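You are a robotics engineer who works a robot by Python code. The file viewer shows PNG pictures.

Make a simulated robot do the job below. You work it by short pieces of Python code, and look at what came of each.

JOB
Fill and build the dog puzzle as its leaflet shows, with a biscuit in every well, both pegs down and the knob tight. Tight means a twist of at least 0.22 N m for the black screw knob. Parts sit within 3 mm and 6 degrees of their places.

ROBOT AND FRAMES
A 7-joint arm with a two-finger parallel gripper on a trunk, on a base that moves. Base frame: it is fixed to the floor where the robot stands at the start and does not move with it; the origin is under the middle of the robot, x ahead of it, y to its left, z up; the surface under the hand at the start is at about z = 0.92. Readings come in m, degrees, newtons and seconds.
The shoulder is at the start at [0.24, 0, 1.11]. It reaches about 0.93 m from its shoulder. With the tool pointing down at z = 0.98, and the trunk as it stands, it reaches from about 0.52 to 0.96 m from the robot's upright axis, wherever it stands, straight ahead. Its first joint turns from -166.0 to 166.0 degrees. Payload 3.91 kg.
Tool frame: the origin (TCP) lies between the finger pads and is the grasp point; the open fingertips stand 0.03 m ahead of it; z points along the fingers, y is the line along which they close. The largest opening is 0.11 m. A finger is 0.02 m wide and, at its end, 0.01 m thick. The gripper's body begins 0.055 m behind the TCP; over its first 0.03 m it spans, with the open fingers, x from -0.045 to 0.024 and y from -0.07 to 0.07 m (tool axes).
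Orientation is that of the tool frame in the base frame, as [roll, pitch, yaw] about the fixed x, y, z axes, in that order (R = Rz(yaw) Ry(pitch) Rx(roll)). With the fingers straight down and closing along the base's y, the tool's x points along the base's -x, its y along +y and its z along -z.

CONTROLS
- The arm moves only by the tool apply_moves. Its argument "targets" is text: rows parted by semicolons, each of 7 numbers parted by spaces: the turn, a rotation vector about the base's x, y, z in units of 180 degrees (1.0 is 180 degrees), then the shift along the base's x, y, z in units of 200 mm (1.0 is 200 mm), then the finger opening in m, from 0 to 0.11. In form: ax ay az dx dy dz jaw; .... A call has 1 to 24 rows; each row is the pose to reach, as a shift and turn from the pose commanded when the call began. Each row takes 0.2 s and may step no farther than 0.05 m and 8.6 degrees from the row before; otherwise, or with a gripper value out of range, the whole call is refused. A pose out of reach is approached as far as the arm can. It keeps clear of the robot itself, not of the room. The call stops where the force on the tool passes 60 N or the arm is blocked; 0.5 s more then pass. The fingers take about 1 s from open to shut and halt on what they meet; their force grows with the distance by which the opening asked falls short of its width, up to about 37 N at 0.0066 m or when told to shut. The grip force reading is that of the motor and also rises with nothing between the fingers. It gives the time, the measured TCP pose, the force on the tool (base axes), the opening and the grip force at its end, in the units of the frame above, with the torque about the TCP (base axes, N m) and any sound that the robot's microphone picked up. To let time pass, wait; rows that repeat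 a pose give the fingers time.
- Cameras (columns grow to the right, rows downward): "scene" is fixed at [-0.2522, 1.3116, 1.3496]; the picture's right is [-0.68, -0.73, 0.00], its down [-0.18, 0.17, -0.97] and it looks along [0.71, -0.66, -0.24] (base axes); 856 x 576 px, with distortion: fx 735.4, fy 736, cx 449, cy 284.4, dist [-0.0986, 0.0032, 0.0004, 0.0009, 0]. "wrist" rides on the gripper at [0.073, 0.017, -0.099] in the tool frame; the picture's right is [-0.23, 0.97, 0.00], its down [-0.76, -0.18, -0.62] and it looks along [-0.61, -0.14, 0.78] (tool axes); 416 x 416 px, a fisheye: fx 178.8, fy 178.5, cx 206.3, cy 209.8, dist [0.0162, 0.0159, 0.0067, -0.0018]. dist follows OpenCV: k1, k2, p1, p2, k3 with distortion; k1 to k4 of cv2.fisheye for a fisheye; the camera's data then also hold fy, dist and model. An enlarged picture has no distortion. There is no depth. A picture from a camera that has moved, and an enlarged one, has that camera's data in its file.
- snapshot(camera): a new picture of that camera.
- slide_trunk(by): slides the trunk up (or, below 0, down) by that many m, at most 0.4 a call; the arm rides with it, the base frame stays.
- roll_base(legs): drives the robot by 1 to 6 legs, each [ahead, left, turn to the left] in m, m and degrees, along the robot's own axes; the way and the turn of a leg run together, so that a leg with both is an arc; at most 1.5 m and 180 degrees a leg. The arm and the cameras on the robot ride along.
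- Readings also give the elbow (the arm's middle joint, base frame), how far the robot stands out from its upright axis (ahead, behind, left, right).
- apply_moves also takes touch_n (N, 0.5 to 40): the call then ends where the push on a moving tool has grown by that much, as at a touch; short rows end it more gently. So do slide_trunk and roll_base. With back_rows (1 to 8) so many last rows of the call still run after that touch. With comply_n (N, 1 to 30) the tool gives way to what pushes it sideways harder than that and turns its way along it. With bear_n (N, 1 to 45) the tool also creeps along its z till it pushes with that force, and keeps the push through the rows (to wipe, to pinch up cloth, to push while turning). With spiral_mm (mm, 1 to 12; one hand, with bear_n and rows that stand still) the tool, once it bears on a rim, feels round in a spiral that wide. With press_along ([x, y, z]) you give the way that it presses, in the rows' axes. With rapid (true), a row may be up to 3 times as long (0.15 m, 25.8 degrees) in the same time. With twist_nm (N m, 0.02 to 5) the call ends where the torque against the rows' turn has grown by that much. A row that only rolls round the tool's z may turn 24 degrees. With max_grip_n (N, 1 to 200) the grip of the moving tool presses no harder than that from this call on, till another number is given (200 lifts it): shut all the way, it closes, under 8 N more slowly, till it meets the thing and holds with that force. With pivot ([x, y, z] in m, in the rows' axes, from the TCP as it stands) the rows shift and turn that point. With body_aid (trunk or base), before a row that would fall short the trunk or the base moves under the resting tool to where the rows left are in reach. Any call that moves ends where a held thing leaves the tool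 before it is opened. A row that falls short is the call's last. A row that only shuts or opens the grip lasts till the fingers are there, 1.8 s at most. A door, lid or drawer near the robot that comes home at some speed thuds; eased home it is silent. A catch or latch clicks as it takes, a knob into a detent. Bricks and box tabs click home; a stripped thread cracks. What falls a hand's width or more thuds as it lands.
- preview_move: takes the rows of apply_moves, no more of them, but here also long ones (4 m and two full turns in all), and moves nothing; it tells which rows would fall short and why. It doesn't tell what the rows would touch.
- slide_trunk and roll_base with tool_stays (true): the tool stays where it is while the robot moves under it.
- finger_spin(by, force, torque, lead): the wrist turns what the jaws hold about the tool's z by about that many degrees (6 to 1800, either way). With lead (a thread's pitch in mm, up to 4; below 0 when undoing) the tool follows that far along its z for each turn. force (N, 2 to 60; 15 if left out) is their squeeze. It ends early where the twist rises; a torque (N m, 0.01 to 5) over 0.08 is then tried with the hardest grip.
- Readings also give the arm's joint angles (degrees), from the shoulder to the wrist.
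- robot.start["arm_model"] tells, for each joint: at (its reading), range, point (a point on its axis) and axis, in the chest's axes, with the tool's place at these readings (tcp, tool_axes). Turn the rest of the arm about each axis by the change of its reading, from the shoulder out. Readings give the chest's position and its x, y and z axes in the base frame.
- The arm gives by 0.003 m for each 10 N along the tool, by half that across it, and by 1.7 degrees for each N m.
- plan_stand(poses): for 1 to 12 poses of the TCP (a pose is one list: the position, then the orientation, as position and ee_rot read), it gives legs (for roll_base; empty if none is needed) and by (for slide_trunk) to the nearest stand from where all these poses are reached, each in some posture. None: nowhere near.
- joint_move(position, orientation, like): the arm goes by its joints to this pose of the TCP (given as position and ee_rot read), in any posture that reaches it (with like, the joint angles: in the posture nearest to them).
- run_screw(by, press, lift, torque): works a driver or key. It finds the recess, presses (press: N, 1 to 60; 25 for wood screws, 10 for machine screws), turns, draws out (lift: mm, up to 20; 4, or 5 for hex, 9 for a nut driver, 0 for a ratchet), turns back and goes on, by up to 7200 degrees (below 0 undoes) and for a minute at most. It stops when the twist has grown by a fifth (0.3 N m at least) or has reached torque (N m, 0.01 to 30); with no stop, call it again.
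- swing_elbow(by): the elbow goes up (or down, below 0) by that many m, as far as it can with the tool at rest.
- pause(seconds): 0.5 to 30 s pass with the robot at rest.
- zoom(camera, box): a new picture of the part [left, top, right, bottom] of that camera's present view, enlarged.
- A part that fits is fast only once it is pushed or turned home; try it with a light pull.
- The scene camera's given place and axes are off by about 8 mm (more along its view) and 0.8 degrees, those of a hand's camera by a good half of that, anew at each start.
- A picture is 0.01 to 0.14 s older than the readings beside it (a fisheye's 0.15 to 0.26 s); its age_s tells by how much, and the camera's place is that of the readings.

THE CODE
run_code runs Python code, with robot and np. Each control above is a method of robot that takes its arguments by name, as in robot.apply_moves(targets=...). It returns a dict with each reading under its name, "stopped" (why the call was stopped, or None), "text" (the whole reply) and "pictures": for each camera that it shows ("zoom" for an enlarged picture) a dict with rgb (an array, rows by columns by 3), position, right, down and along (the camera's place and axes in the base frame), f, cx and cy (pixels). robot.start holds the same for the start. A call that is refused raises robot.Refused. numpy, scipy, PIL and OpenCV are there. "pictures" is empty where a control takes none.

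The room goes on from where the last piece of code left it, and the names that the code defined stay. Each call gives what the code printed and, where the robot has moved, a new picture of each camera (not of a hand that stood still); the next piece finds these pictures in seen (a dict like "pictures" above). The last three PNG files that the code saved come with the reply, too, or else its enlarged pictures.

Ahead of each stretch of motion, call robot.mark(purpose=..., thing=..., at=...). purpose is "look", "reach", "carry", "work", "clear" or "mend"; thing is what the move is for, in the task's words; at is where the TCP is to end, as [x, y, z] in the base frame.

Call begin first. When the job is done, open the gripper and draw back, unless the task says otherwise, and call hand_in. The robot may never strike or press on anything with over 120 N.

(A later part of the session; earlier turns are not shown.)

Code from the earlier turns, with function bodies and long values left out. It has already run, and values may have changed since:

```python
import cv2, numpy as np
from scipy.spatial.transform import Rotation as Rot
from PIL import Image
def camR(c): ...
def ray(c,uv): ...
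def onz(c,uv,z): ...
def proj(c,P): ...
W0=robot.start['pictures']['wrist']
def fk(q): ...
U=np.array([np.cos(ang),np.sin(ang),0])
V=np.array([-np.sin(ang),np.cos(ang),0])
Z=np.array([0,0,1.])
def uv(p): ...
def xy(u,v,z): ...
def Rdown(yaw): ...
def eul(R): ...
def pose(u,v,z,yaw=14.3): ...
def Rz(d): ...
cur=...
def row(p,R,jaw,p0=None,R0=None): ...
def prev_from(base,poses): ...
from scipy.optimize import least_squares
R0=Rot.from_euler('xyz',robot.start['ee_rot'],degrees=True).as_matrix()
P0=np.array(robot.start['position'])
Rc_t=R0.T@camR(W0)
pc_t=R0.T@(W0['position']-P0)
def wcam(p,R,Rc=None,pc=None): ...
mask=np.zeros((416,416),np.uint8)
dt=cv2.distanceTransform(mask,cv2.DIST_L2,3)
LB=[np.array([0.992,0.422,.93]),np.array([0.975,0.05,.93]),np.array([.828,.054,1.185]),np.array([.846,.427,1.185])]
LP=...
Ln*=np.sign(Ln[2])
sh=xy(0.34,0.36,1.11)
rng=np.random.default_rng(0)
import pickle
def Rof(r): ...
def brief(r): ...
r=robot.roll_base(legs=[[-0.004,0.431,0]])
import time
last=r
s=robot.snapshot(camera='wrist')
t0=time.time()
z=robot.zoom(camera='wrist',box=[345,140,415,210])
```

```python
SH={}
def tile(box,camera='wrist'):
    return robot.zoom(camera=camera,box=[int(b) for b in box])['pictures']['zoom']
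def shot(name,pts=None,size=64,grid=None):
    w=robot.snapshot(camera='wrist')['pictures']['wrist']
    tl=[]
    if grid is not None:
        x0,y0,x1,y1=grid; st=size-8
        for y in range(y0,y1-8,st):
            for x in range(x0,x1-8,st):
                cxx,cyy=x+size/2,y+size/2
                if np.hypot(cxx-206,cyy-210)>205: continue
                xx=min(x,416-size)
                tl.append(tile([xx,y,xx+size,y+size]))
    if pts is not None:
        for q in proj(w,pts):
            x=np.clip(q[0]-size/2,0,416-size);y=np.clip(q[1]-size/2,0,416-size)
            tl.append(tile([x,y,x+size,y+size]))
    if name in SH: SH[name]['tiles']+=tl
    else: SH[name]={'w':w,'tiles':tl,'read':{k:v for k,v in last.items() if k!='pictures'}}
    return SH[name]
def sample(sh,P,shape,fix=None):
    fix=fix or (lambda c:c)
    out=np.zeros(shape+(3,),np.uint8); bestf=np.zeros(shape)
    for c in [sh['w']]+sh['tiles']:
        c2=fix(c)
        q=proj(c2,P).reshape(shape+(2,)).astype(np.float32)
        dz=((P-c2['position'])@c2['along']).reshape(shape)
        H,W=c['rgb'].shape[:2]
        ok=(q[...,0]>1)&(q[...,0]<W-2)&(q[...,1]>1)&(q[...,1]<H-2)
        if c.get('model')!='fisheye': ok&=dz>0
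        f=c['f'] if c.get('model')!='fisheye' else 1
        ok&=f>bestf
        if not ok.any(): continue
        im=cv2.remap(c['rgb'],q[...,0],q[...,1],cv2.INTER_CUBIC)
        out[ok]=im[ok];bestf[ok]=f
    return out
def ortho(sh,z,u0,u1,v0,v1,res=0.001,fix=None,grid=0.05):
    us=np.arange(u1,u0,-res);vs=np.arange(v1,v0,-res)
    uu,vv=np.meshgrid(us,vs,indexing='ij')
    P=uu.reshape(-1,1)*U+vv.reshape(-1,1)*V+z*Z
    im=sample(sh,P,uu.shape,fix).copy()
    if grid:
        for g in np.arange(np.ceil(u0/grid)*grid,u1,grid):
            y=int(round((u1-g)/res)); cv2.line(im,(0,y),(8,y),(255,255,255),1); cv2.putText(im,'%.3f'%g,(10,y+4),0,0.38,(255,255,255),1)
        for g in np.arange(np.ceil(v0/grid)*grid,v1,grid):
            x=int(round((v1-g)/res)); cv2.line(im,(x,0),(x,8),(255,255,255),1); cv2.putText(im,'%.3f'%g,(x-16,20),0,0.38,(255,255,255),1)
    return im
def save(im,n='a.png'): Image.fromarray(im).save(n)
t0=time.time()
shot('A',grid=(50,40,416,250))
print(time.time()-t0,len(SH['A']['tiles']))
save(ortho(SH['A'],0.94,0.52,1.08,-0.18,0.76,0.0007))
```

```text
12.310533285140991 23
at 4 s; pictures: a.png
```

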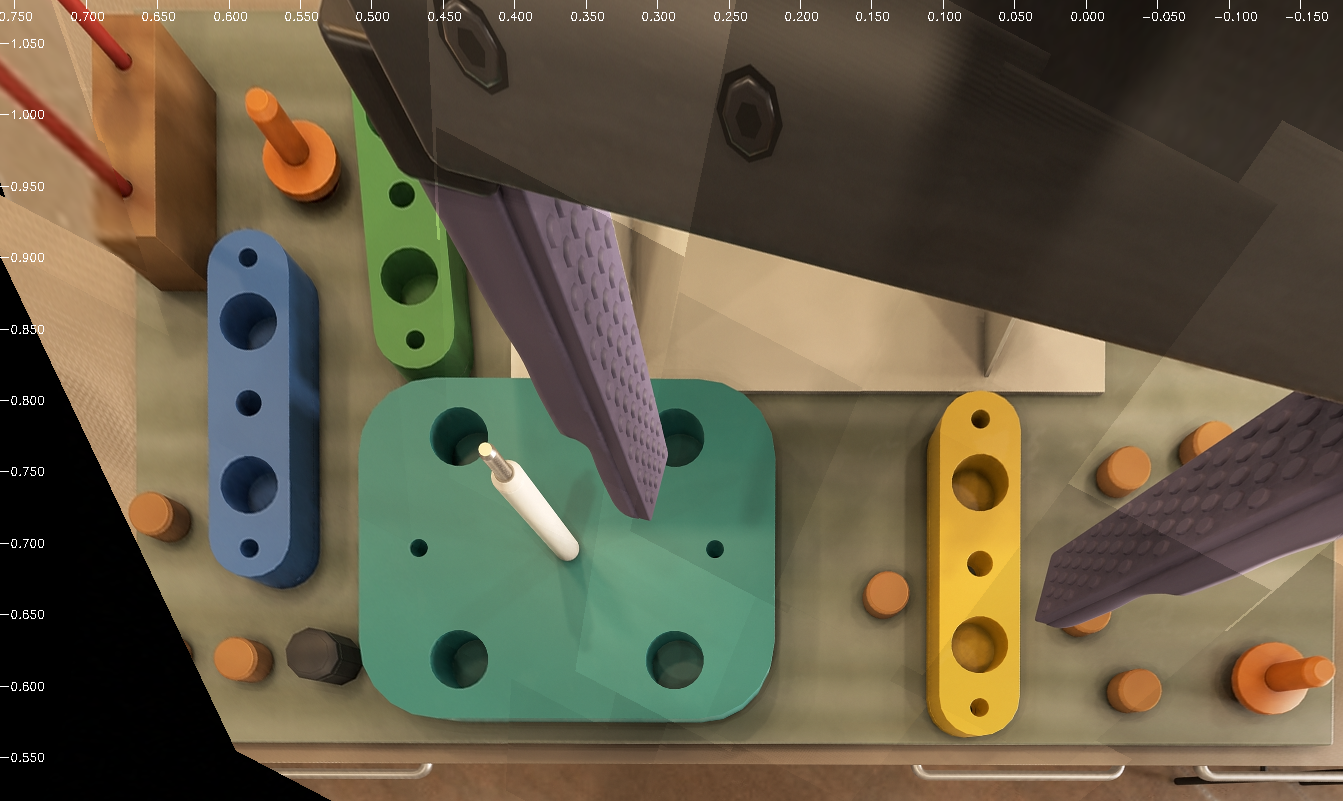

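```python
from scipy.spatial.transform import Slerp
def campose(c,Rc=None,pc=None):
    Rc=Rc_t if Rc is None else Rc; pc=pc_t if pc is None else pc
    M=camR(c); u_,_,vt=np.linalg.svd(M@Rc.T); R=u_@vt
    return c['position']-R@pc,R
def path(way,step=0.04,astep=8.0,rnd=0.04,ease=True,start=None):
    """way: list of (p,R,jaw); R/jaw None = interpolate by length. Rounded corners, eased ends."""
    st=start or (cur['p'],cur['R'],cur['jaw'])
    W=[st]+list(way)
    P=np.array([w[0] for w in W],float)
    L=np.r_[0,np.cumsum(np.linalg.norm(np.diff(P,axis=0),axis=1)+1e-6)]
    Rs=[w[1] for w in W]; js=[w[2] for w in W]
    if Rs[-1] is None: Rs[-1]=[x for x in Rs if x is not None][-1]
    if js[-1] is None: js[-1]=[x for x in js if x is not None][-1]
    ri=[i for i,x in enumerate(Rs) if x is not None]; ji=[i for i,x in enumerate(js) if x is not None]
    sl=Slerp(L[ri],Rot.from_matrix(np.array([Rs[i] for i in ri])))
    s=np.unique(np.r_[np.linspace(0,L[-1],1500)])
    Q=np.stack([np.interp(s,L,P[:,k]) for k in range(3)],1)
    for i in range(1,len(P)-1):
        d=min(rnd,(L[i]-L[i-1])*0.5,(L[i+1]-L[i])*0.5)
        m=(s>L[i]-d)&(s<L[i]+d)
        if not m.any(): continue
        a=np.array([np.interp(L[i]-d,L,P[:,k]) for k in range(3)]);b=np.array([np.interp(L[i]+d,L,P[:,k]) for k in range(3)])
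        t=((s[m]-L[i]+d)/(2*d))[:,None]
        Q[m]=(1-t)**2*a+2*t*(1-t)*P[i]+t*t*b
    RR=sl(np.clip(s,0,L[-1])); J=np.interp(s,L[ji],[js[i] for i in ji])
    dl=np.linalg.norm(np.diff(Q,axis=0),axis=1)/step; da=np.degrees((RR[1:]*RR[:-1].inv()).magnitude())/astep
    C=np.r_[0,np.cumsum(np.maximum(np.maximum(dl,da),1e-9))]
    tot=C[-1]
    e0,e1=(ease if isinstance(ease,tuple) else (ease,ease))
    wts=[]
    n=1
    while True:
        w=np.ones(n)
        if n>=3:
            if e0: w[0]=0.55
            if e1: w[-1]=0.4; w[-2]=min(w[-2],0.8)
        if w.sum()>=tot: break
        n+=1
    cs=np.cumsum(w)/w.sum()*tot
    out=[]
    for c in cs:
        sc=np.interp(c,C,s)
        out.append((np.array([np.interp(sc,s,Q[:,k]) for k in range(3)]),sl(min(sc,L[-1])).as_matrix(),float(np.interp(sc,s,J))))
    out[-1]=(P[-1],Rs[-1],js[-1])
    return out
LOG=[]
def sync():
    cur['p']=np.array(last['position']);cur['R']=Rof(last)
def run(rows,quiet=False,**kw):
    global last
    for i in range(0,len(rows),24):
        ch=rows[i:i+24]
        r=robot.apply_moves(targets='; '.join(row(*x) for x in ch),**kw)
        last=r
        cur['p'],cur['R'],cur['jaw']=np.array(ch[-1][0]),ch[-1][1],ch[-1][2]
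        LOG.append((cur['p'].copy(),cur['R'].copy(),{k:v for k,v in r.items() if k!='pictures'}))
        if not quiet: brief(r); print('   err mm',(np.array(r['position'])-cur['p'])*1000,'deg',np.degrees(Rot.from_matrix(Rof(r)@cur['R'].T).as_rotvec()))
        if r['stopped']:
            print('STOPPED:',r['text']); return r
    return r
def preview(rows):
    k=max(1,int(np.ceil(len(rows)/24)))
    rr=rows[::-1][::k][::-1]
    print(len(rows),'rows:',robot.preview_move(targets='; '.join(row(*x) for x in rr))['text'])
print(campose(SH['A']['w'])[0],eul(campose(SH['A']['w'])[1]),last['position'],last['ee_rot'])
sync()
LB=[np.array([0.995,0.41,.93]),np.array([0.995,-0.02,.93]),np.array([.84,-.02,1.19]),np.array([.84,.41,1.19])]
LP=np.array([xy(*((1-a)*((1-b)*LB[0]+b*LB[1])+a*((1-b)*LB[3]+b*LB[2]))) for a in np.linspace(0,1,7) for b in np.linspace(0,1,7)])
Ln=np.cross(LP[6]-LP[0],LP[42]-LP[0]);Ln/=np.linalg.norm(Ln); Ln*=np.sign(Ln[2])
sh=np.array([0.236,0.4215,1.11]);print(uv(sh))
for yaw in [-135,-150,-165,-180]:
    best=[]
    for it in range(15000):
        w=xy(rng.uniform(.85,1.06),rng.uniform(.1,.4),rng.uniform(1.38,1.55))
        if np.linalg.norm(w-sh)>0.705: continue
        tv=rng.uniform(-10,30);tu=rng.uniform(-20,20)
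        R=Rot.from_rotvec(np.radians(tv)*V+np.radians(tu)*U).as_matrix()@Rdown(14.3+yaw)
        p=w+R[:,2]*.205
        if p[2]<1.265: continue
        c=wcam(p,R); q=proj(c,LP)
        if (q<0).any() or (q>415).any(): continue
        m=dt[q[:,1].astype(int),q[:,0].astype(int)].min()
        if m<3: continue
        d=c['position']-LP; dn=np.linalg.norm(d,axis=1); s=((d@Ln)/dn**2)
        best.append((s.min(),s.mean(),tv,tu,*uv(p),m))
    best.sort(reverse=True); print(yaw,len(best),np.array(best[:3]))
```

```text
[0.543  0.3507 1.1572] [-179.8105    0.0153  179.7958] [0.5423, 0.3505, 1.1561] [-180.0, 0.0, 179.8]
[0.3328 0.3501 1.11  ]
-135 13 [[  0.6847   1.5857  -4.0459 -14.2244   0.9028   0.2038   1.323    5.0629]
 [  0.6665   1.5763  -3.1177 -12.4546   0.8957   0.2097   1.3179   5.1893]
 [  0.6543   1.5441  -2.8443 -12.0614   0.8964   0.221    1.3237   4.775 ]]
-150 15 [[  0.6848   1.5501  -6.1892  -4.1159   0.8877   0.1208   1.3113   6.5586]
 [  0.6813   1.5484  -6.0553 -17.9251   0.8869   0.1894   1.3213   7.3872]
 [  0.6777   1.4595  -9.0453 -16.6488   0.886    0.1688   1.3347   4.775 ]]
-165 90 [[ 0.7697  1.8975 10.8674 -4.3737  0.8592  0.1996  1.2691  3.2793]
 [ 0.7689  1.7235  9.9964 -2.3677  0.8608  0.1887  1.3002  4.6486]
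 [ 0.755   1.7835  9.7652 -5.7273  0.8622  0.2021  1.2892  4.1079]]
-180 154 [[  0.7783   1.8575  14.5395 -16.0213   0.8684   0.2204   1.29     6.4322]
 [  0.7729   1.8848  11.5646 -11.9428   0.8622   0.2096   1.2723   3.6936]
 [  0.7613   1.6827   3.6488  -2.7043   0.8776   0.1936   1.3027   9.5851]]
at 4 s; pictures: none, as the robot has not moved
```

```python
Rv=Rot.from_rotvec(np.radians(8)*V+np.radians(-5)*U).as_matrix()@Rdown(14.3-165); pv=xy(.865,.20,1.29)
pm=xy(.70,.21,1.275); Rm=Rdown(14.3-90)
r1=path([(pm,Rm,0.11)]); r2=path([(pv,Rv,0.11)],start=(pm,Rm,0.11))
preview(r1+r2)
robot.mark(purpose='look',thing='leaflet',at=list(pv))
run(r1)
shot('B',grid=(30,30,416,250))
save(ortho(SH['B'],0.94,0.52,1.08,-0.18,0.76,0.0007))
```

```text
22 rows: would fall short: row 15, 16, 17, 18, 19, 20, 21, 22 (row 15: joint 2, 6 at its end (1 is at the shoulder); short by 0.018 m and 8.0 degrees; the last pose is in reach with the trunk moved by 0.05 m; with body_aid the robot looks for a place from which the rows are in reach)
t 6.4 stop None pos [0.627  0.3749 1.2758] uv [0.7002 0.2084 1.2758] rot [180.0, 0.1, 104.3] F [0.0, -0.3, -0.7] T [-0.01, 0.01, 0.01] w 0.11 g 0.0 q [67.2, 123.7, -59.6, 94.6, -50.8, 112.1, -59.7] elb [0.404  0.0705 1.3242]
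   err mm [ 0.5588 -1.4926  0.8   ] deg [-0.0969 -0.0247 -0.    ]
at 6 s; pictures: scene, wrist, a.png
```

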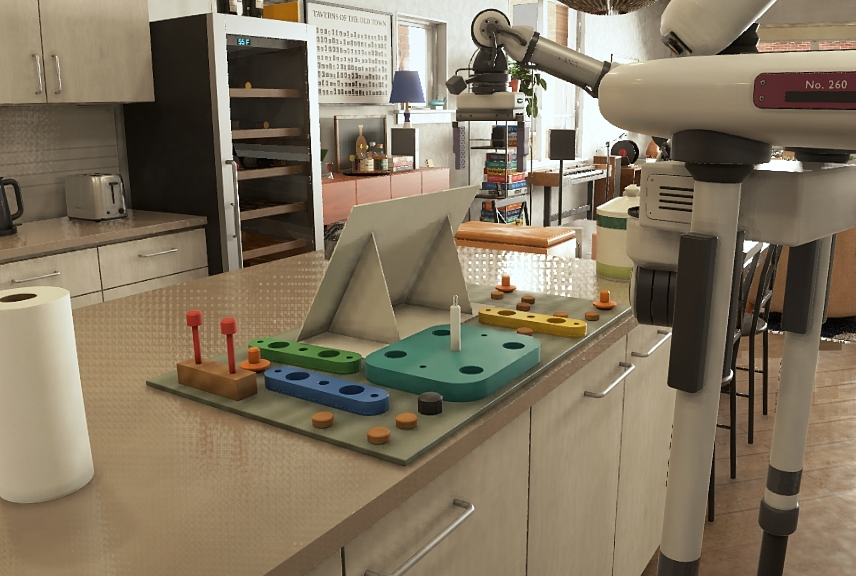

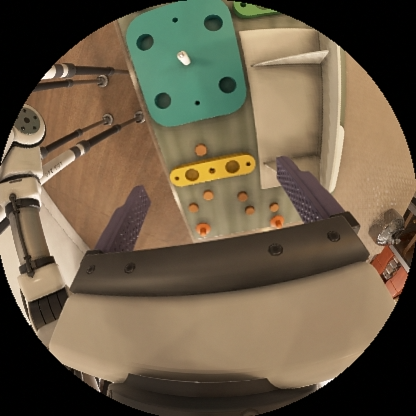

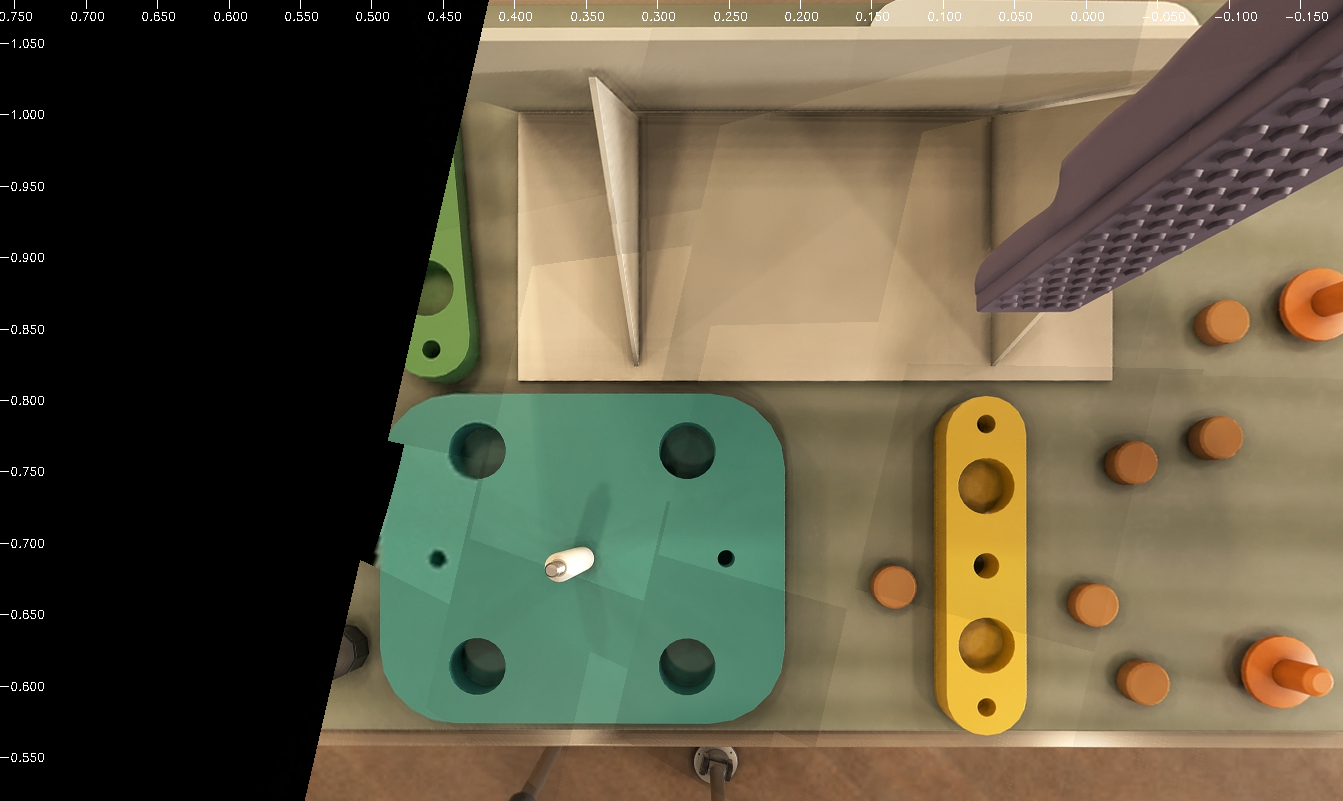

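```python
LB=[np.array([1.008,0.405,.93]),np.array([1.008,-0.022,.93]),np.array([.857,-.022,1.19]),np.array([.857,.405,1.19])]
LP=np.array([xy(*((1-a)*((1-b)*LB[0]+b*LB[1])+a*((1-b)*LB[3]+b*LB[2]))) for a in np.linspace(0,1,7) for b in np.linspace(0,1,7)])
def viewscore(p,R):
    c=wcam(p,R); q=proj(c,LP); qq=np.clip(q,0,415).astype(int)
    m=dt[qq[:,1],qq[:,0]]; d=c['position']-LP; dn=np.linalg.norm(d,axis=1); s=((d@Ln)/dn**2)
    return (m<1).sum(),round(s.min(),2),round(s.mean(),2)
for (u_,v_,z_,tv,tu,yw,dz) in [(.885,.2,1.285,8,-5,-165,.05),(.90,.2,1.29,3,-3,-170,.05),(.90,.2,1.30,0,0,-170,.05),(.92,.2,1.27,0,0,-170,0),(.92,.2,1.29,-4,0,-170,0),(.91,.2,1.31,0,0,-165,0.05)]:
    R=Rot.from_rotvec(np.radians(tv)*V+np.radians(tu)*U).as_matrix()@Rdown(14.3+yw); p=xy(u_,v_,z_)
    print((u_,v_,z_,tv,tu,yw,dz),viewscore(p,R)); preview(path([(p-dz*Z,R,.11)]))
```

```text
(0.885, 0.2, 1.285, 8, -5, -165, 0.05) (np.int64(1), np.float64(0.78), np.float64(1.82))
11 rows: would fall short: row 9, 10, 11 (row 9: joint 2, 6 at its end (1 is at the shoulder); short by 0.02 m and 8.0 degrees; another posture of the arm reaches the last pose; with body_aid the robot looks for a place from which the rows are in reach)
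(0.9, 0.2, 1.29, 3, -3, -170, 0.05) (np.int64(1), np.float64(0.81), np.float64(1.79))
12 rows: every row is in reach
(0.9, 0.2, 1.3, 0, 0, -170, 0.05) (np.int64(1), np.float64(0.79), np.float64(1.69))
12 rows: every row is in reach
(0.92, 0.2, 1.27, 0, 0, -170, 0) (np.int64(2), np.float64(0.89), np.float64(1.93))
12 rows: every row is in reach
(0.92, 0.2, 1.29, -4, 0, -170, 0) (np.int64(3), np.float64(0.84), np.float64(1.77))
12 rows: every row is in reach
(0.91, 0.2, 1.31, 0, 0, -165, 0.05) (np.int64(2), np.float64(0.81), np.float64(1.69))
11 rows: every row is in reach
at 6 s; pictures: scene, wrist
```

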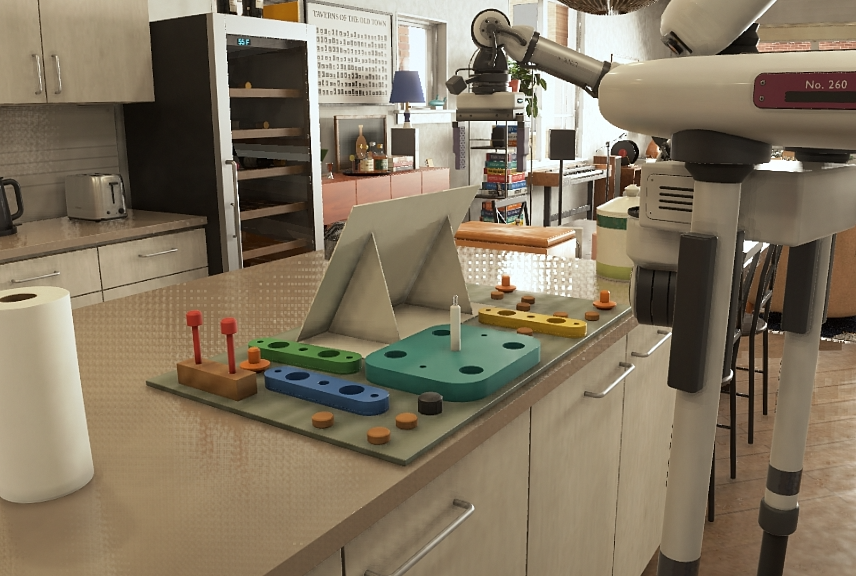

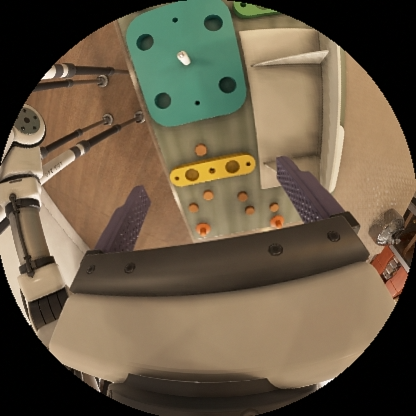

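```python
pv=xy(.908,.2,1.275); Rv=Rdown(14.3-170); print(viewscore(pv,Rv))
rr=path([(pv,Rv,.11)]); 
t=robot.preview_move(targets='; '.join(row(*x) for x in rr))['text']; print(t)
if 'every row' in t:
    robot.mark(purpose='look',thing='leaflet',at=list(pv))
    run(rr)
    shot('C',size=56,grid=(30,30,416,260))
    def leaf(sh,res=0.00035,m=0.02):
        a=xy(*LB[0]);b=xy(*LB[1]);d=xy(*LB[3])
        ex=(a-b)/np.linalg.norm(a-b); ey=(a-d)/np.linalg.norm(a-d)
        o=xy(*LB[2])
        xs=np.arange(-m,0.427+m,res);ys=np.arange(-m,0.3+m,res)
        yy,xx=np.meshgrid(ys,xs,indexing='ij')
        P=o+xx.reshape(-1,1)*ex+yy.reshape(-1,1)*ey
        return sample(sh,P,yy.shape)
    save(leaf(SH['C']))
```

```text
(np.int64(1), np.float64(0.84), np.float64(1.86))
every row is in reach
t 9.4 stop None pos [0.8317 0.4174 1.2746] uv [0.909  0.199  1.2746] rot [-179.8, -0.4, 24.3] F [0.3, -0.5, -0.7] T [0.0, 0.06, -0.04] w 0.11 g 0.0 q [24.8, 123.2, -87.0, 41.3, -68.4, 115.7, -2.1] elb [0.5871 0.1843 1.3106]
   err mm [ 1.2335 -0.6782 -0.4   ] deg [ 0.3469 -0.2823  0.0007]
at 9 s; pictures: scene, wrist, a.png
```

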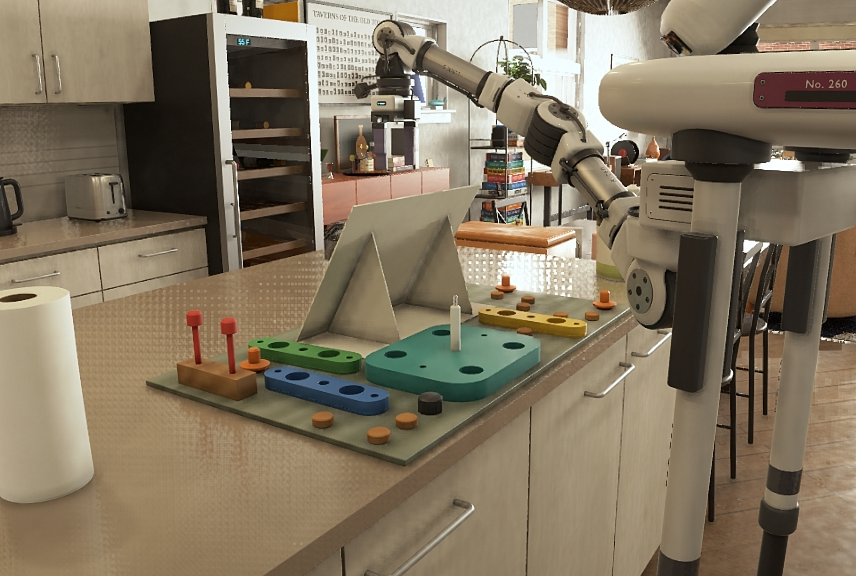

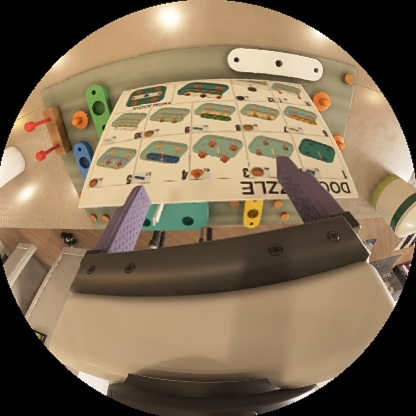

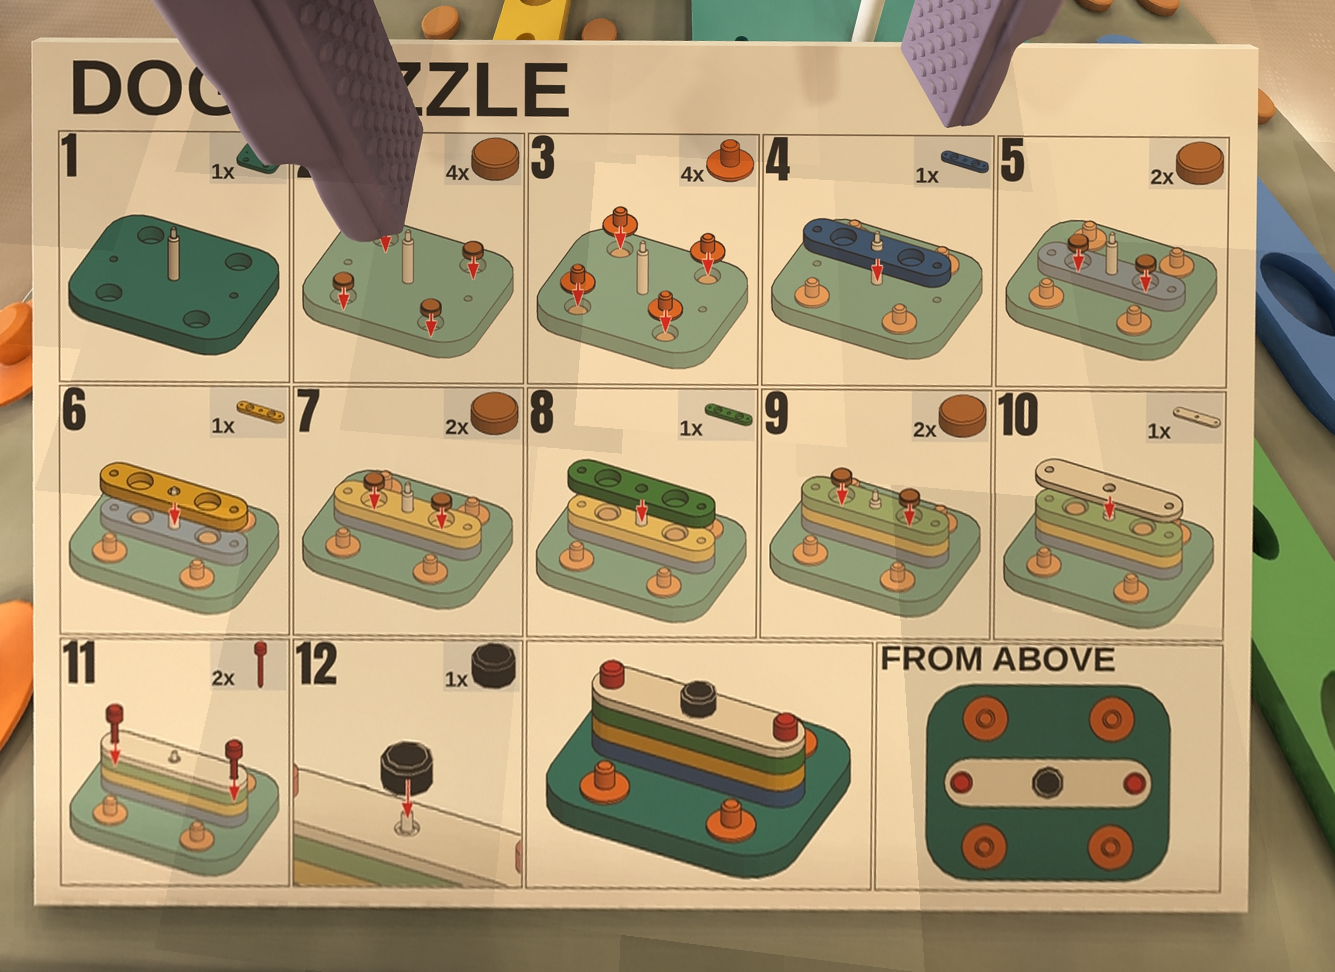

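```python
save(ortho(SH['C'],0.94,0.52,1.22,-0.22,0.76,0.0007))
pickle.dump(SH,open('sh.pkl','wb'))
```

```text
at 9 s; pictures: a.png
```

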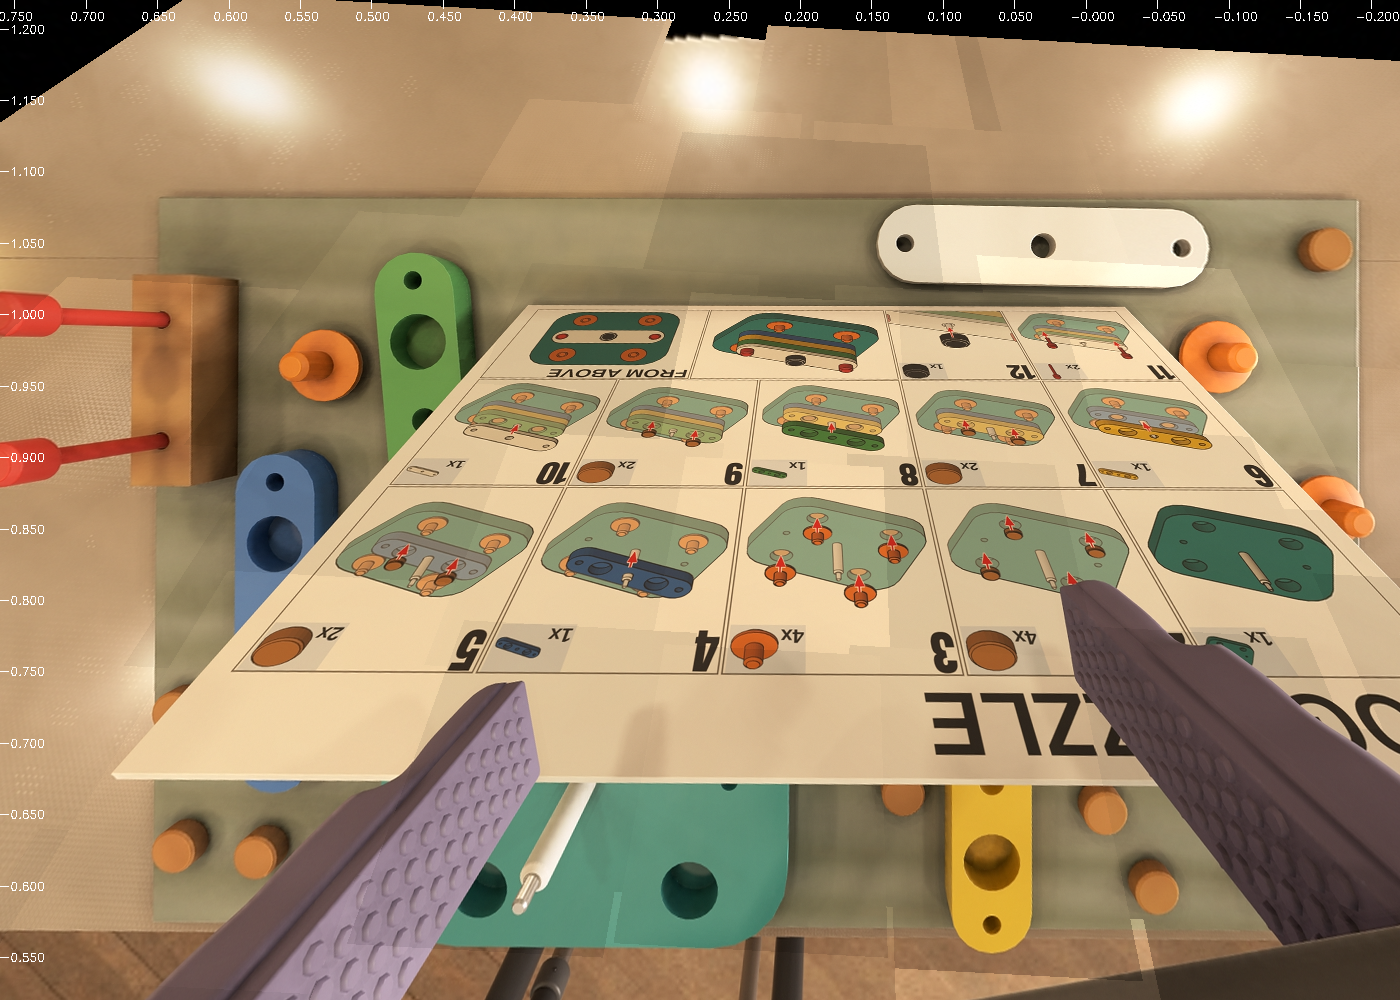

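```python
from scipy.ndimage import map_coordinates, gaussian_filter
def best_tile(sh,P,fix,r):
    best=None
    ring=P+r*np.array([[1,0,0],[-1,0,0],[0,1,0],[0,-1,0],[.7,.7,0],[-.7,.7,0],[.7,-.7,0],[-.7,-.7,0]])
    for c in sh['tiles']:
        c2=fix(c); q=proj(c2,ring); H,W=c['rgb'].shape[:2]
        if ((ring-c2['position'])@c2['along']>0).all() and (q>2).all() and (q[:,0]<W-3).all() and (q[:,1]<H-3).all():
            if best is None or c['f']>best['f']: best=c
    return best
def circ(sh,c_uvz,r,search=0.004,rtol=0.15,fix=None,arc=None,res=None,fixr=False):
    """fit a level circle; returns centre (u,v,z), radius, inlier share, rms, debug picture"""
    fix=fix or (lambda c:c)
    u0,v0,z=c_uvz; h=r*(1+rtol)+search+0.002; res=res or max(h/130,0.00008)
    g=np.arange(-h,h,res); n=len(g)
    uu,vv=np.meshgrid(u0-g,v0-g,indexing='ij')
    P=uu.reshape(-1,1)*U+vv.reshape(-1,1)*V+z*Z
    bt=best_tile(sh,xy(u0,v0,z),fix,r+0.003)
    im=sample(sh,P,uu.shape,fix)
    if bt is not None:
        c2=fix(bt); q=proj(c2,P).reshape(n,n,2).astype(np.float32); ok=(q>1).all(-1)&(q[...,0]<bt['rgb'].shape[1]-2)&(q[...,1]<bt['rgb'].shape[0]-2)
        im[ok]=cv2.remap(bt['rgb'],q[...,0],q[...,1],cv2.INTER_CUBIC)[ok]
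    f=np.sqrt(im.astype(float)+8)*10
    sg=max(1.0,0.00025/res)
    gy=gaussian_filter(f,(sg,sg,0),order=(1,0,0));gx=gaussian_filter(f,(sg,sg,0),order=(0,1,0))
    th=np.radians(np.arange(0,360,4.)) if arc is None else np.radians(np.arange(arc[0],arc[1],3.))
    dy,dx=-np.cos(th),-np.sin(th)   # th measured from +u toward +v
    c0=h/res
    best=(-1,)
    st=max(1,int(0.0004/res)); S=int(search/res)
    oy,ox=np.meshgrid(np.arange(-S,S+1,st),np.arange(-S,S+1,st),indexing='ij'); oy=oy.ravel();ox=ox.ravel()
    for rr in (np.arange(r*(1-rtol),r*(1+rtol)+1e-9,0.0003) if rtol>0 else [r]):
        yy=np.clip(np.round(c0+oy[:,None]+dy*rr/res).astype(int),0,n-1);xx=np.clip(np.round(c0+ox[:,None]+dx*rr/res).astype(int),0,n-1)
        gr=np.linalg.norm(gy[yy,xx]*dy[:,None]+gx[yy,xx]*dx[:,None],axis=-1)
        sc=np.sqrt(gr).mean(1); k=sc.argmax()
        if sc[k]>best[0]: best=(sc[k],c0+oy[k],c0+ox[k],rr/res)
    _,cy,cx,rp=best
    for wd in [0.0009,0.0006]:
        t=np.arange(-wd/res,wd/res+.01,0.25)
        yy=cy+dy[:,None]*(rp+t);xx=cx+dx[:,None]*(rp+t)
        gr=np.sqrt(sum((map_coordinates(gy[...,k],[yy,xx],order=1)*dy[:,None]+map_coordinates(gx[...,k],[yy,xx],order=1)*dx[:,None])**2 for k in range(3)))
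        k=gr.argmax(1); ii=np.arange(len(th)); ok=(k>0)&(k<len(t)-1)&(gr.max(1)>0.15*np.median(gr.max(1)))
        py,px=yy[ii,k][ok],xx[ii,k][ok]
        if ok.sum()<8: return None
        s=least_squares(lambda p:np.hypot(py-p[0],px-p[1])-(r/res if fixr else p[2]),[cy,cx,rp],loss='cauchy',f_scale=0.00015/res)
        cy,cx,rp=s.x; e=s.fun*res
        if fixr: rp=r/res
    inl=np.abs(e)<0.0003
    dbg=im.copy()
    for a,b,i_ in zip(py,px,inl): cv2.circle(dbg,(int(round(b)),int(round(a))),1,(0,255,0) if i_ else (255,0,0),-1)
    cv2.drawMarker(dbg,(int(round(cx)),int(round(cy))),(255,255,255),0,8)
    return dict(c=np.array([u0+h-cy*res,v0+h-cx*res,z]),r=rp*res,inl=inl.sum()/len(th),rms=np.sqrt((e[inl]**2).mean()) if inl.any() else 9,dbg=cv2.resize(dbg,(200,200),interpolation=cv2.INTER_AREA))
def montage(ims,labels=None,w=7):
    ims=[i.copy() for i in ims]
    if labels:
        for i,l in zip(ims,labels): cv2.putText(i,l,(3,14),0,0.45,(255,255,255),1)
    while len(ims)%w and len(ims)>w: ims.append(np.zeros_like(ims[0]))
    return np.vstack([np.hstack(ims[i:i+w]) for i in range(0,len(ims),w)])
# first guesses read off the z=0.94 top views
def pA(x,y): return (1.08-y*.0007,.76-x*.0007,.94)
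def pC(x,y): return (1.22-y*.0007,.76-x*.0007,.94)
G={'A':{'wNL':(pA(459,659),.02),'wNR':(pA(675,660),.02),'wFL':(pA(459,436),.02),'hL':(pA(419,548),.006),'hR':(pA(715,549),.006),
        'y0':(pA(979,707),.0065),'y1':(pA(979,644),.02),'y2':(pA(980,563),.009),'y3':(pA(980,482),.02),'y4':(pA(980,419),.0065),
        'b0':(pA(249,548),.0065),'b1':(pA(249,484),.02),'b2':(pA(249,403),.009),'b3':(pA(248,321),.02),'b4':(pA(248,257),.0065),
        'g0':(pA(415,340),.0065),'g1':(pA(409,276),.02),'g2':(pA(402,194),.009)},
   'B':{'wNL':(pA(477,666),.02),'wNR':(pA(687,666),.02),'wFL':(pA(477,451),.02),'wFR':(pA(687,451),.02),'hR':(pA(726,558),.006),
        'y0':(pA(986,707),.0065),'y1':(pA(986,645),.02),'y2':(pA(986,565),.009),'y3':(pA(986,486),.02),'y4':(pA(986,424),.0065),'g0':(pA(431,349),.0065)},
   'C':{'wNR':(pC(689,890),.02),'y0':(pC(991,925),.0065),'y1':(pC(991,862),.02),'b3':(pC(274,544),.02),'b4':(pC(275,482),.0065),'g4':(pC(413,280),.0065),'g3':(pC(418,342),.02),
        'c0':(pC(905,243),.0063),'c1':(pC(1043,245),.0088),'c2':(pC(1182,248),.0063)}}
OBS=[];ims=[];lb=[]
def addobs(s,n,res,fix=None):
    c=SH[s]['w'] if fix is None else fix(SH[s]['w'])
    d=xy(*res['c'])-c['position']
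    OBS.append(dict(s=s,n=n,d=camR(c).T@d/np.linalg.norm(d),rr=res['r']/abs(d[2])))
for s in G:
    for n,(g,r_) in G[s].items():
        res=circ(SH[s],g,r_,search=0.002,rtol=0.1)
        print(s,n,res['c'],'r %.4f inl %.2f rms %.5f'%(res['r'],res['inl'],res['rms']))
        ims.append(res['dbg']);lb.append(s+n)
        if res['inl']>0.6: addobs(s,n,res)
save(montage(ims,lb))
```

```text
A wNL [0.6186 0.4389 0.94  ] r 0.0202 inl 0.99 rms 0.00009
A wNR [0.6183 0.2881 0.94  ] r 0.0203 inl 1.00 rms 0.00007
A wFL [0.7747 0.4391 0.94  ] r 0.0204 inl 0.91 rms 0.00009
A hL [0.6965 0.4671 0.94  ] r 0.0059 inl 1.00 rms 0.00010
A hR [0.6959 0.2598 0.94  ] r 0.0062 inl 1.00 rms 0.00003
A y0 [0.5851 0.0747 0.94  ] r 0.0065 inl 1.00 rms 0.00004
A y1 [0.629  0.0745 0.94  ] r 0.0198 inl 1.00 rms 0.00008
A y2 [0.6857 0.0743 0.94  ] r 0.0090 inl 1.00 rms 0.00005
A y3 [0.7425 0.0741 0.94  ] r 0.0199 inl 0.97 rms 0.00011
A y4 [0.787  0.0739 0.94  ] r 0.0065 inl 1.00 rms 0.00005
A b0 [0.6965 0.5858 0.94  ] r 0.0064 inl 1.00 rms 0.00010
A b1 [0.7407 0.5859 0.94  ] r 0.0199 inl 0.98 rms 0.00011
A b2 [0.7982 0.5864 0.94  ] r 0.0090 inl 1.00 rms 0.00008
A b3 [0.8553 0.5865 0.94  ] r 0.0200 inl 1.00 rms 0.00009
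A b4 [0.9    0.5867 0.94  ] r 0.0064 inl 1.00 rms 0.00009
A g0 [0.8425 0.4697 0.94  ] r 0.0064 inl 1.00 rms 0.00008
A g1 [0.8868 0.4737 0.94  ] r 0.0200 inl 0.99 rms 0.00012
A g2 [0.9441 0.479  0.94  ] r 0.0089 inl 0.97 rms 0.00011
B wNL [0.6139 0.4262 0.94  ] r 0.0198 inl 1.00 rms 0.00007
B wNR [0.6136 0.2793 0.94  ] r 0.0198 inl 1.00 rms 0.00008
B wFL [0.7648 0.4262 0.94  ] r 0.0198 inl 0.82 rms 0.00012
B wFR [0.7647 0.2797 0.94  ] r 0.0194 inl 0.90 rms 0.00015
B hR [0.6891 0.252  0.94  ] r 0.0060 inl 1.00 rms 0.00006
B y0 [0.5852 0.0696 0.94  ] r 0.0064 inl 1.00 rms 0.00005
B y1 [0.6286 0.0697 0.94  ] r 0.0196 inl 1.00 rms 0.00008
B y2 [0.6842 0.0698 0.94  ] r 0.0088 inl 1.00 rms 0.00005
B y3 [0.7401 0.0699 0.94  ] r 0.0196 inl 1.00 rms 0.00008
B y4 [0.7835 0.0699 0.94  ] r 0.0064 inl 1.00 rms 0.00004
B g0 [0.8356 0.4585 0.94  ] r 0.0062 inl 1.00 rms 0.00010
C wNR [0.5969 0.2778 0.94  ] r 0.0199 inl 0.99 rms 0.00011
C y0 [0.5728 0.0659 0.94  ] r 0.0063 inl 0.99 rms 0.00009
C y1 [0.6166 0.066  0.94  ] r 0.0196 inl 0.99 rms 0.00011
C b3 [0.8395 0.5682 0.94  ] r 0.0195 inl 0.99 rms 0.00009
C b4 [0.8828 0.5679 0.94  ] r 0.0063 inl 1.00 rms 0.00007
C g4 [1.0241 0.4715 0.94  ] r 0.0063 inl 1.00 rms 0.00008
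C g3 [0.9811 0.4677 0.94  ] r 0.0195 inl 1.00 rms 0.00008
C c0 [1.0501 0.1266 0.94  ] r 0.0062 inl 1.00 rms 0.00006
C c1 [1.0484 0.0299 0.94  ] r 0.0086 inl 1.00 rms 0.00006
C c2 [ 1.0466 -0.067   0.94  ] r 0.0061 inl 0.94 rms 0.00011
at 9 s; pictures: a.png
```

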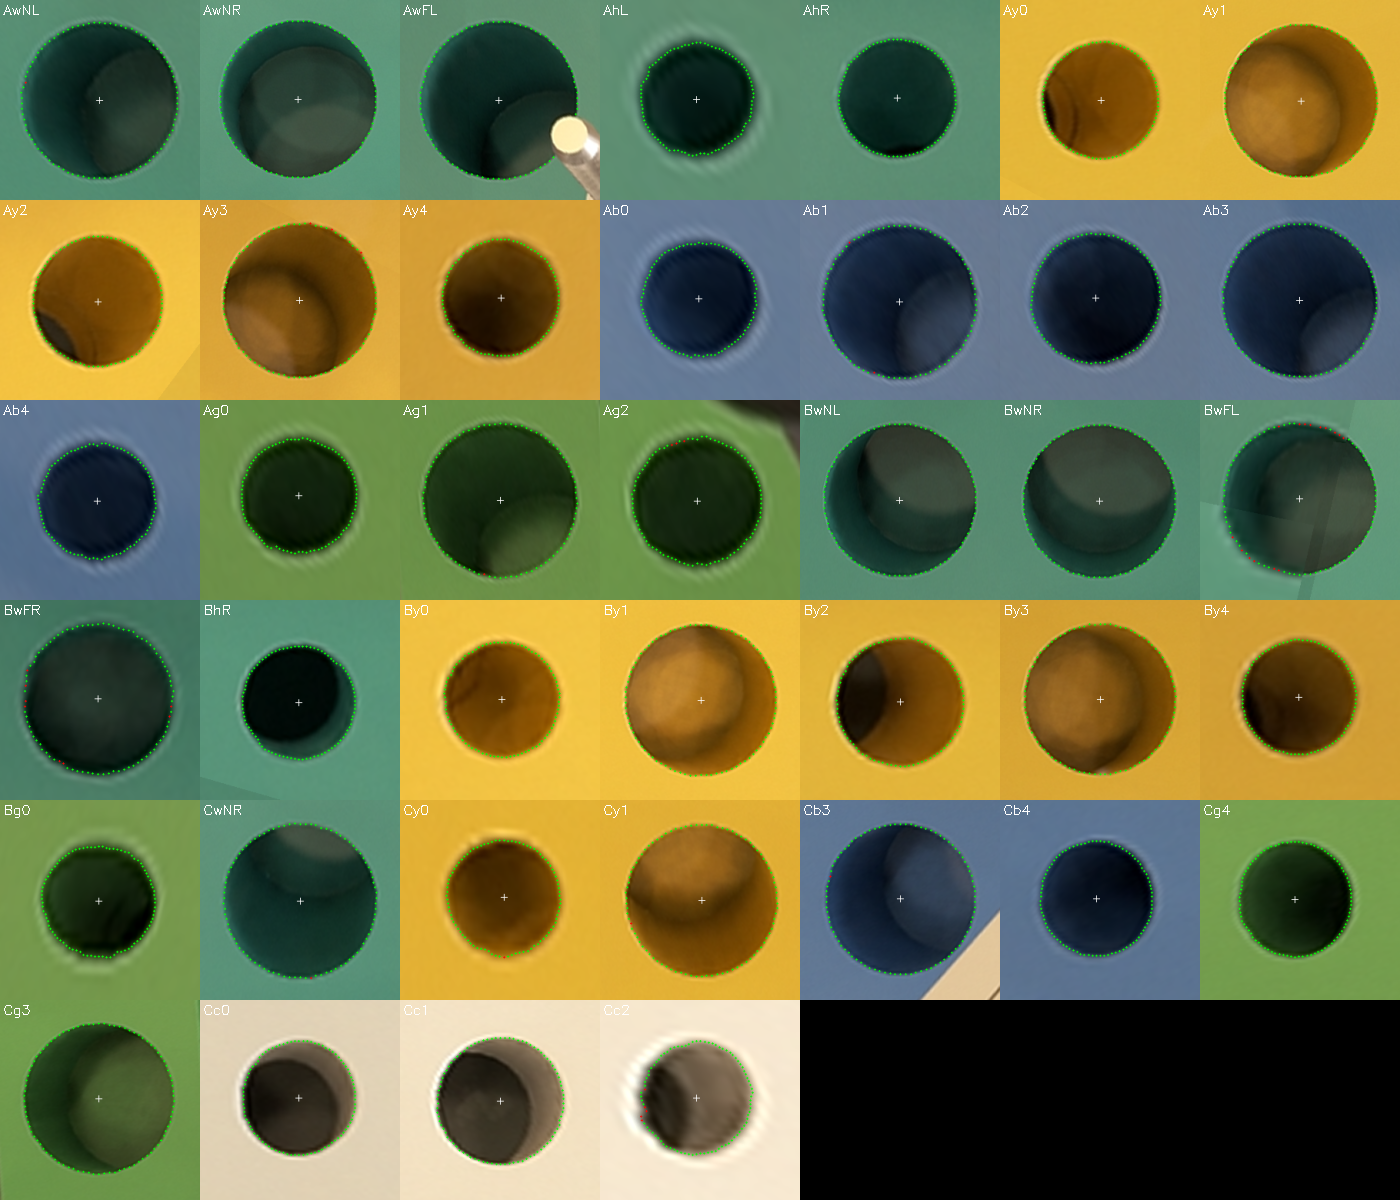

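```python
def toolpose(s):
    p1,R1=campose(SH[s]['w']); rd=SH[s]['read']; p2=np.array(rd['position']);R2=Rof(rd)
    return (p1+p2)/2, Rot.from_matrix(np.array([R1,R2])).mean().as_matrix()
for s in SH:
    p1,R1=campose(SH[s]['w']); rd=SH[s]['read']
    print(s,(p1-rd['position'])*1000,np.degrees(Rot.from_matrix(R1@Rof(rd).T).as_rotvec()))
PAR={'base':[.68,.345,0],'zb':[.96],'ab':[.072,.07],'d':[.097],'e':[.054],'yel':[.68,.07,0],'blu':[.785,.57,0],'grn':[.92,.46,5],'zbar':[.953],'cov':[1.05,.03,89],'zc':[.935]}
FREE={}
def model(n,q):
    def pl(o,du,dv,z):
        t=np.radians(o[2]); return xy(o[0]+du*np.cos(t)-dv*np.sin(t),o[1]+du*np.sin(t)+dv*np.cos(t),z)
    d=q['d'][0];e=q['e'][0]
    if n in q: return xy(*q[n])
    if n[0]=='w': return pl(q['base'],q['ab'][0]*(1 if n[1]=='F' else -1),q['ab'][1]*(1 if n[2]=='L' else -1),q['zb'][0])
    if n[0]=='h': return pl(q['base'],0,d*(1 if n[1]=='L' else -1),q['zb'][0])
    if n[0]=='c': return pl(q['cov'],[d,0,-d][int(n[1])],0,q['zc'][0])
    return pl(q[{'y':'yel','b':'blu','g':'grn'}[n[0]]],[-d,-e,0,e,d][int(n[1])],0,q['zbar'][0])
CAL={'he':np.zeros(6),'shot':{}}
EXTRA=[]
def solve(verbose=True,sp=0.0006,sr=0.1):
    names=sorted(set(o['s'] for o in OBS)); keys=list(PAR)
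    tp={s:toolpose(s) for s in names}
    x0=np.r_[CAL['he'],np.concatenate([CAL['shot'].get(s,np.zeros(6)) for s in names]),np.concatenate([PAR[k] for k in keys])]
    def unpack(x):
        he=x[:6]; sc={s:x[6+6*i:12+6*i] for i,s in enumerate(names)}; j=6+6*len(names); q={}
        for k in keys: q[k]=x[j:j+len(PAR[k])]; j+=len(PAR[k])
        return he,sc,q
    def f(x):
        he,sc,q=unpack(x)
        Rc=Rot.from_rotvec(np.radians(he[3:])).as_matrix()@Rc_t; pc=pc_t+he[:3]
        out=[he[:3]/0.004,he[3:]/0.5]; cams={}
        for s in names:
            p,R=tp[s]; R=Rot.from_rotvec(np.radians(sc[s][3:])).as_matrix()@R; p=p+sc[s][:3]
            cams[s]=(p+R@pc,R@Rc); out+=[sc[s][:3]/sp,sc[s][3:]/sr]
        for o in OBS:
            C,M=cams[o['s']]; d=M.T@(model(o['n'],q)-C); out.append((d/np.linalg.norm(d)-o['d'])/o.get('sig',0.0004))
        for fn in EXTRA: out.append(fn(pc,Rc,q))
        return np.concatenate(out)
    s=least_squares(f,x0,x_scale='jac')
    he,sc,q=unpack(s.x); CAL['he']=he;CAL['shot'].update(sc)
    for k in keys: PAR[k]=list(q[k])
    sd=np.sqrt(np.diag(np.linalg.pinv(s.jac.T@s.jac))); hs,_,qs=unpack(sd)
    CAL['Rc']=Rot.from_rotvec(np.radians(he[3:])).as_matrix()@Rc_t; CAL['pc']=pc_t+he[:3]
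    if verbose:
        print('cost',s.cost*2,'n',len(s.fun),'he',he,'sd',hs)
        for k in keys: print(k,q[k],'+-',qs[k])
        for n in names[-6:]: print(n,sc[n])
    return s
def fixer(s,own=True):
    p,R=toolpose(s); sc=CAL['shot'].get(s,np.zeros(6)) if own else np.zeros(6)
    R=Rot.from_rotvec(np.radians(sc[3:])).as_matrix()@R; p=p+sc[:3]
    M=R@CAL['Rc']; C=p+R@CAL['pc']
    def fx(c):
        c=dict(c); c.update(position=C,right=M[:,0],down=M[:,1],along=M[:,2]); return c
    return fx
s_=solve()
fl=tile([110,175,165,230]);fr=tile([265,145,320,200])
save(np.hstack([cv2.resize(fl['rgb'],(832,832),interpolation=cv2.INTER_CUBIC),cv2.resize(fr['rgb'],(832,832),interpolation=cv2.INTER_CUBIC)]))
```

```text
A [0.6657 0.184  1.1459] [-0.1896 -0.0146 -0.0043]
B [ 0.0489 -0.8087  0.1294] [-0.0265  0.1376  0.1361]
C [-1.6359 -0.7271  0.4337] [ 0.021   0.0166 -0.0499]
cost 13.53288423300326 n 141 he [-0.0036 -0.0032 -0.      0.2427  0.3409  0.2309] sd [0.0011 0.0012 0.004  0.0739 0.0806 0.3254]
base [ 0.6867  0.3498 -0.3417] +- [0.0013 0.0012 0.3289]
zb [0.9593] +- [0.0044]
ab [0.0724 0.0703] +- [0.0004 0.0004]
d [0.0966] +- [0.0005]
e [0.0543] +- [0.0003]
yel [ 0.6798  0.0756 -0.1791] +- [0.0008 0.0007 0.327 ]
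blu [ 0.7881  0.5652 -0.4141] +- [0.0024 0.0022 0.345 ]
grn [0.9263 0.4617 4.8311] +- [0.002  0.002  0.3294]
zbar [0.9509] +- [0.0045]
cov [ 1.0463  0.0346 88.7194] +- [0.0017 0.0019 0.3323]
zc [0.9397] +- [0.0046]
A [ 0.0001 -0.0002 -0.0004 -0.0466  0.0314  0.0303]
B [ 0.0001  0.0002  0.0003  0.0607 -0.0086 -0.0476]
C [-0.0002 -0.      0.0001 -0.0446  0.057   0.01  ]
at 9 s; pictures: a.png
```

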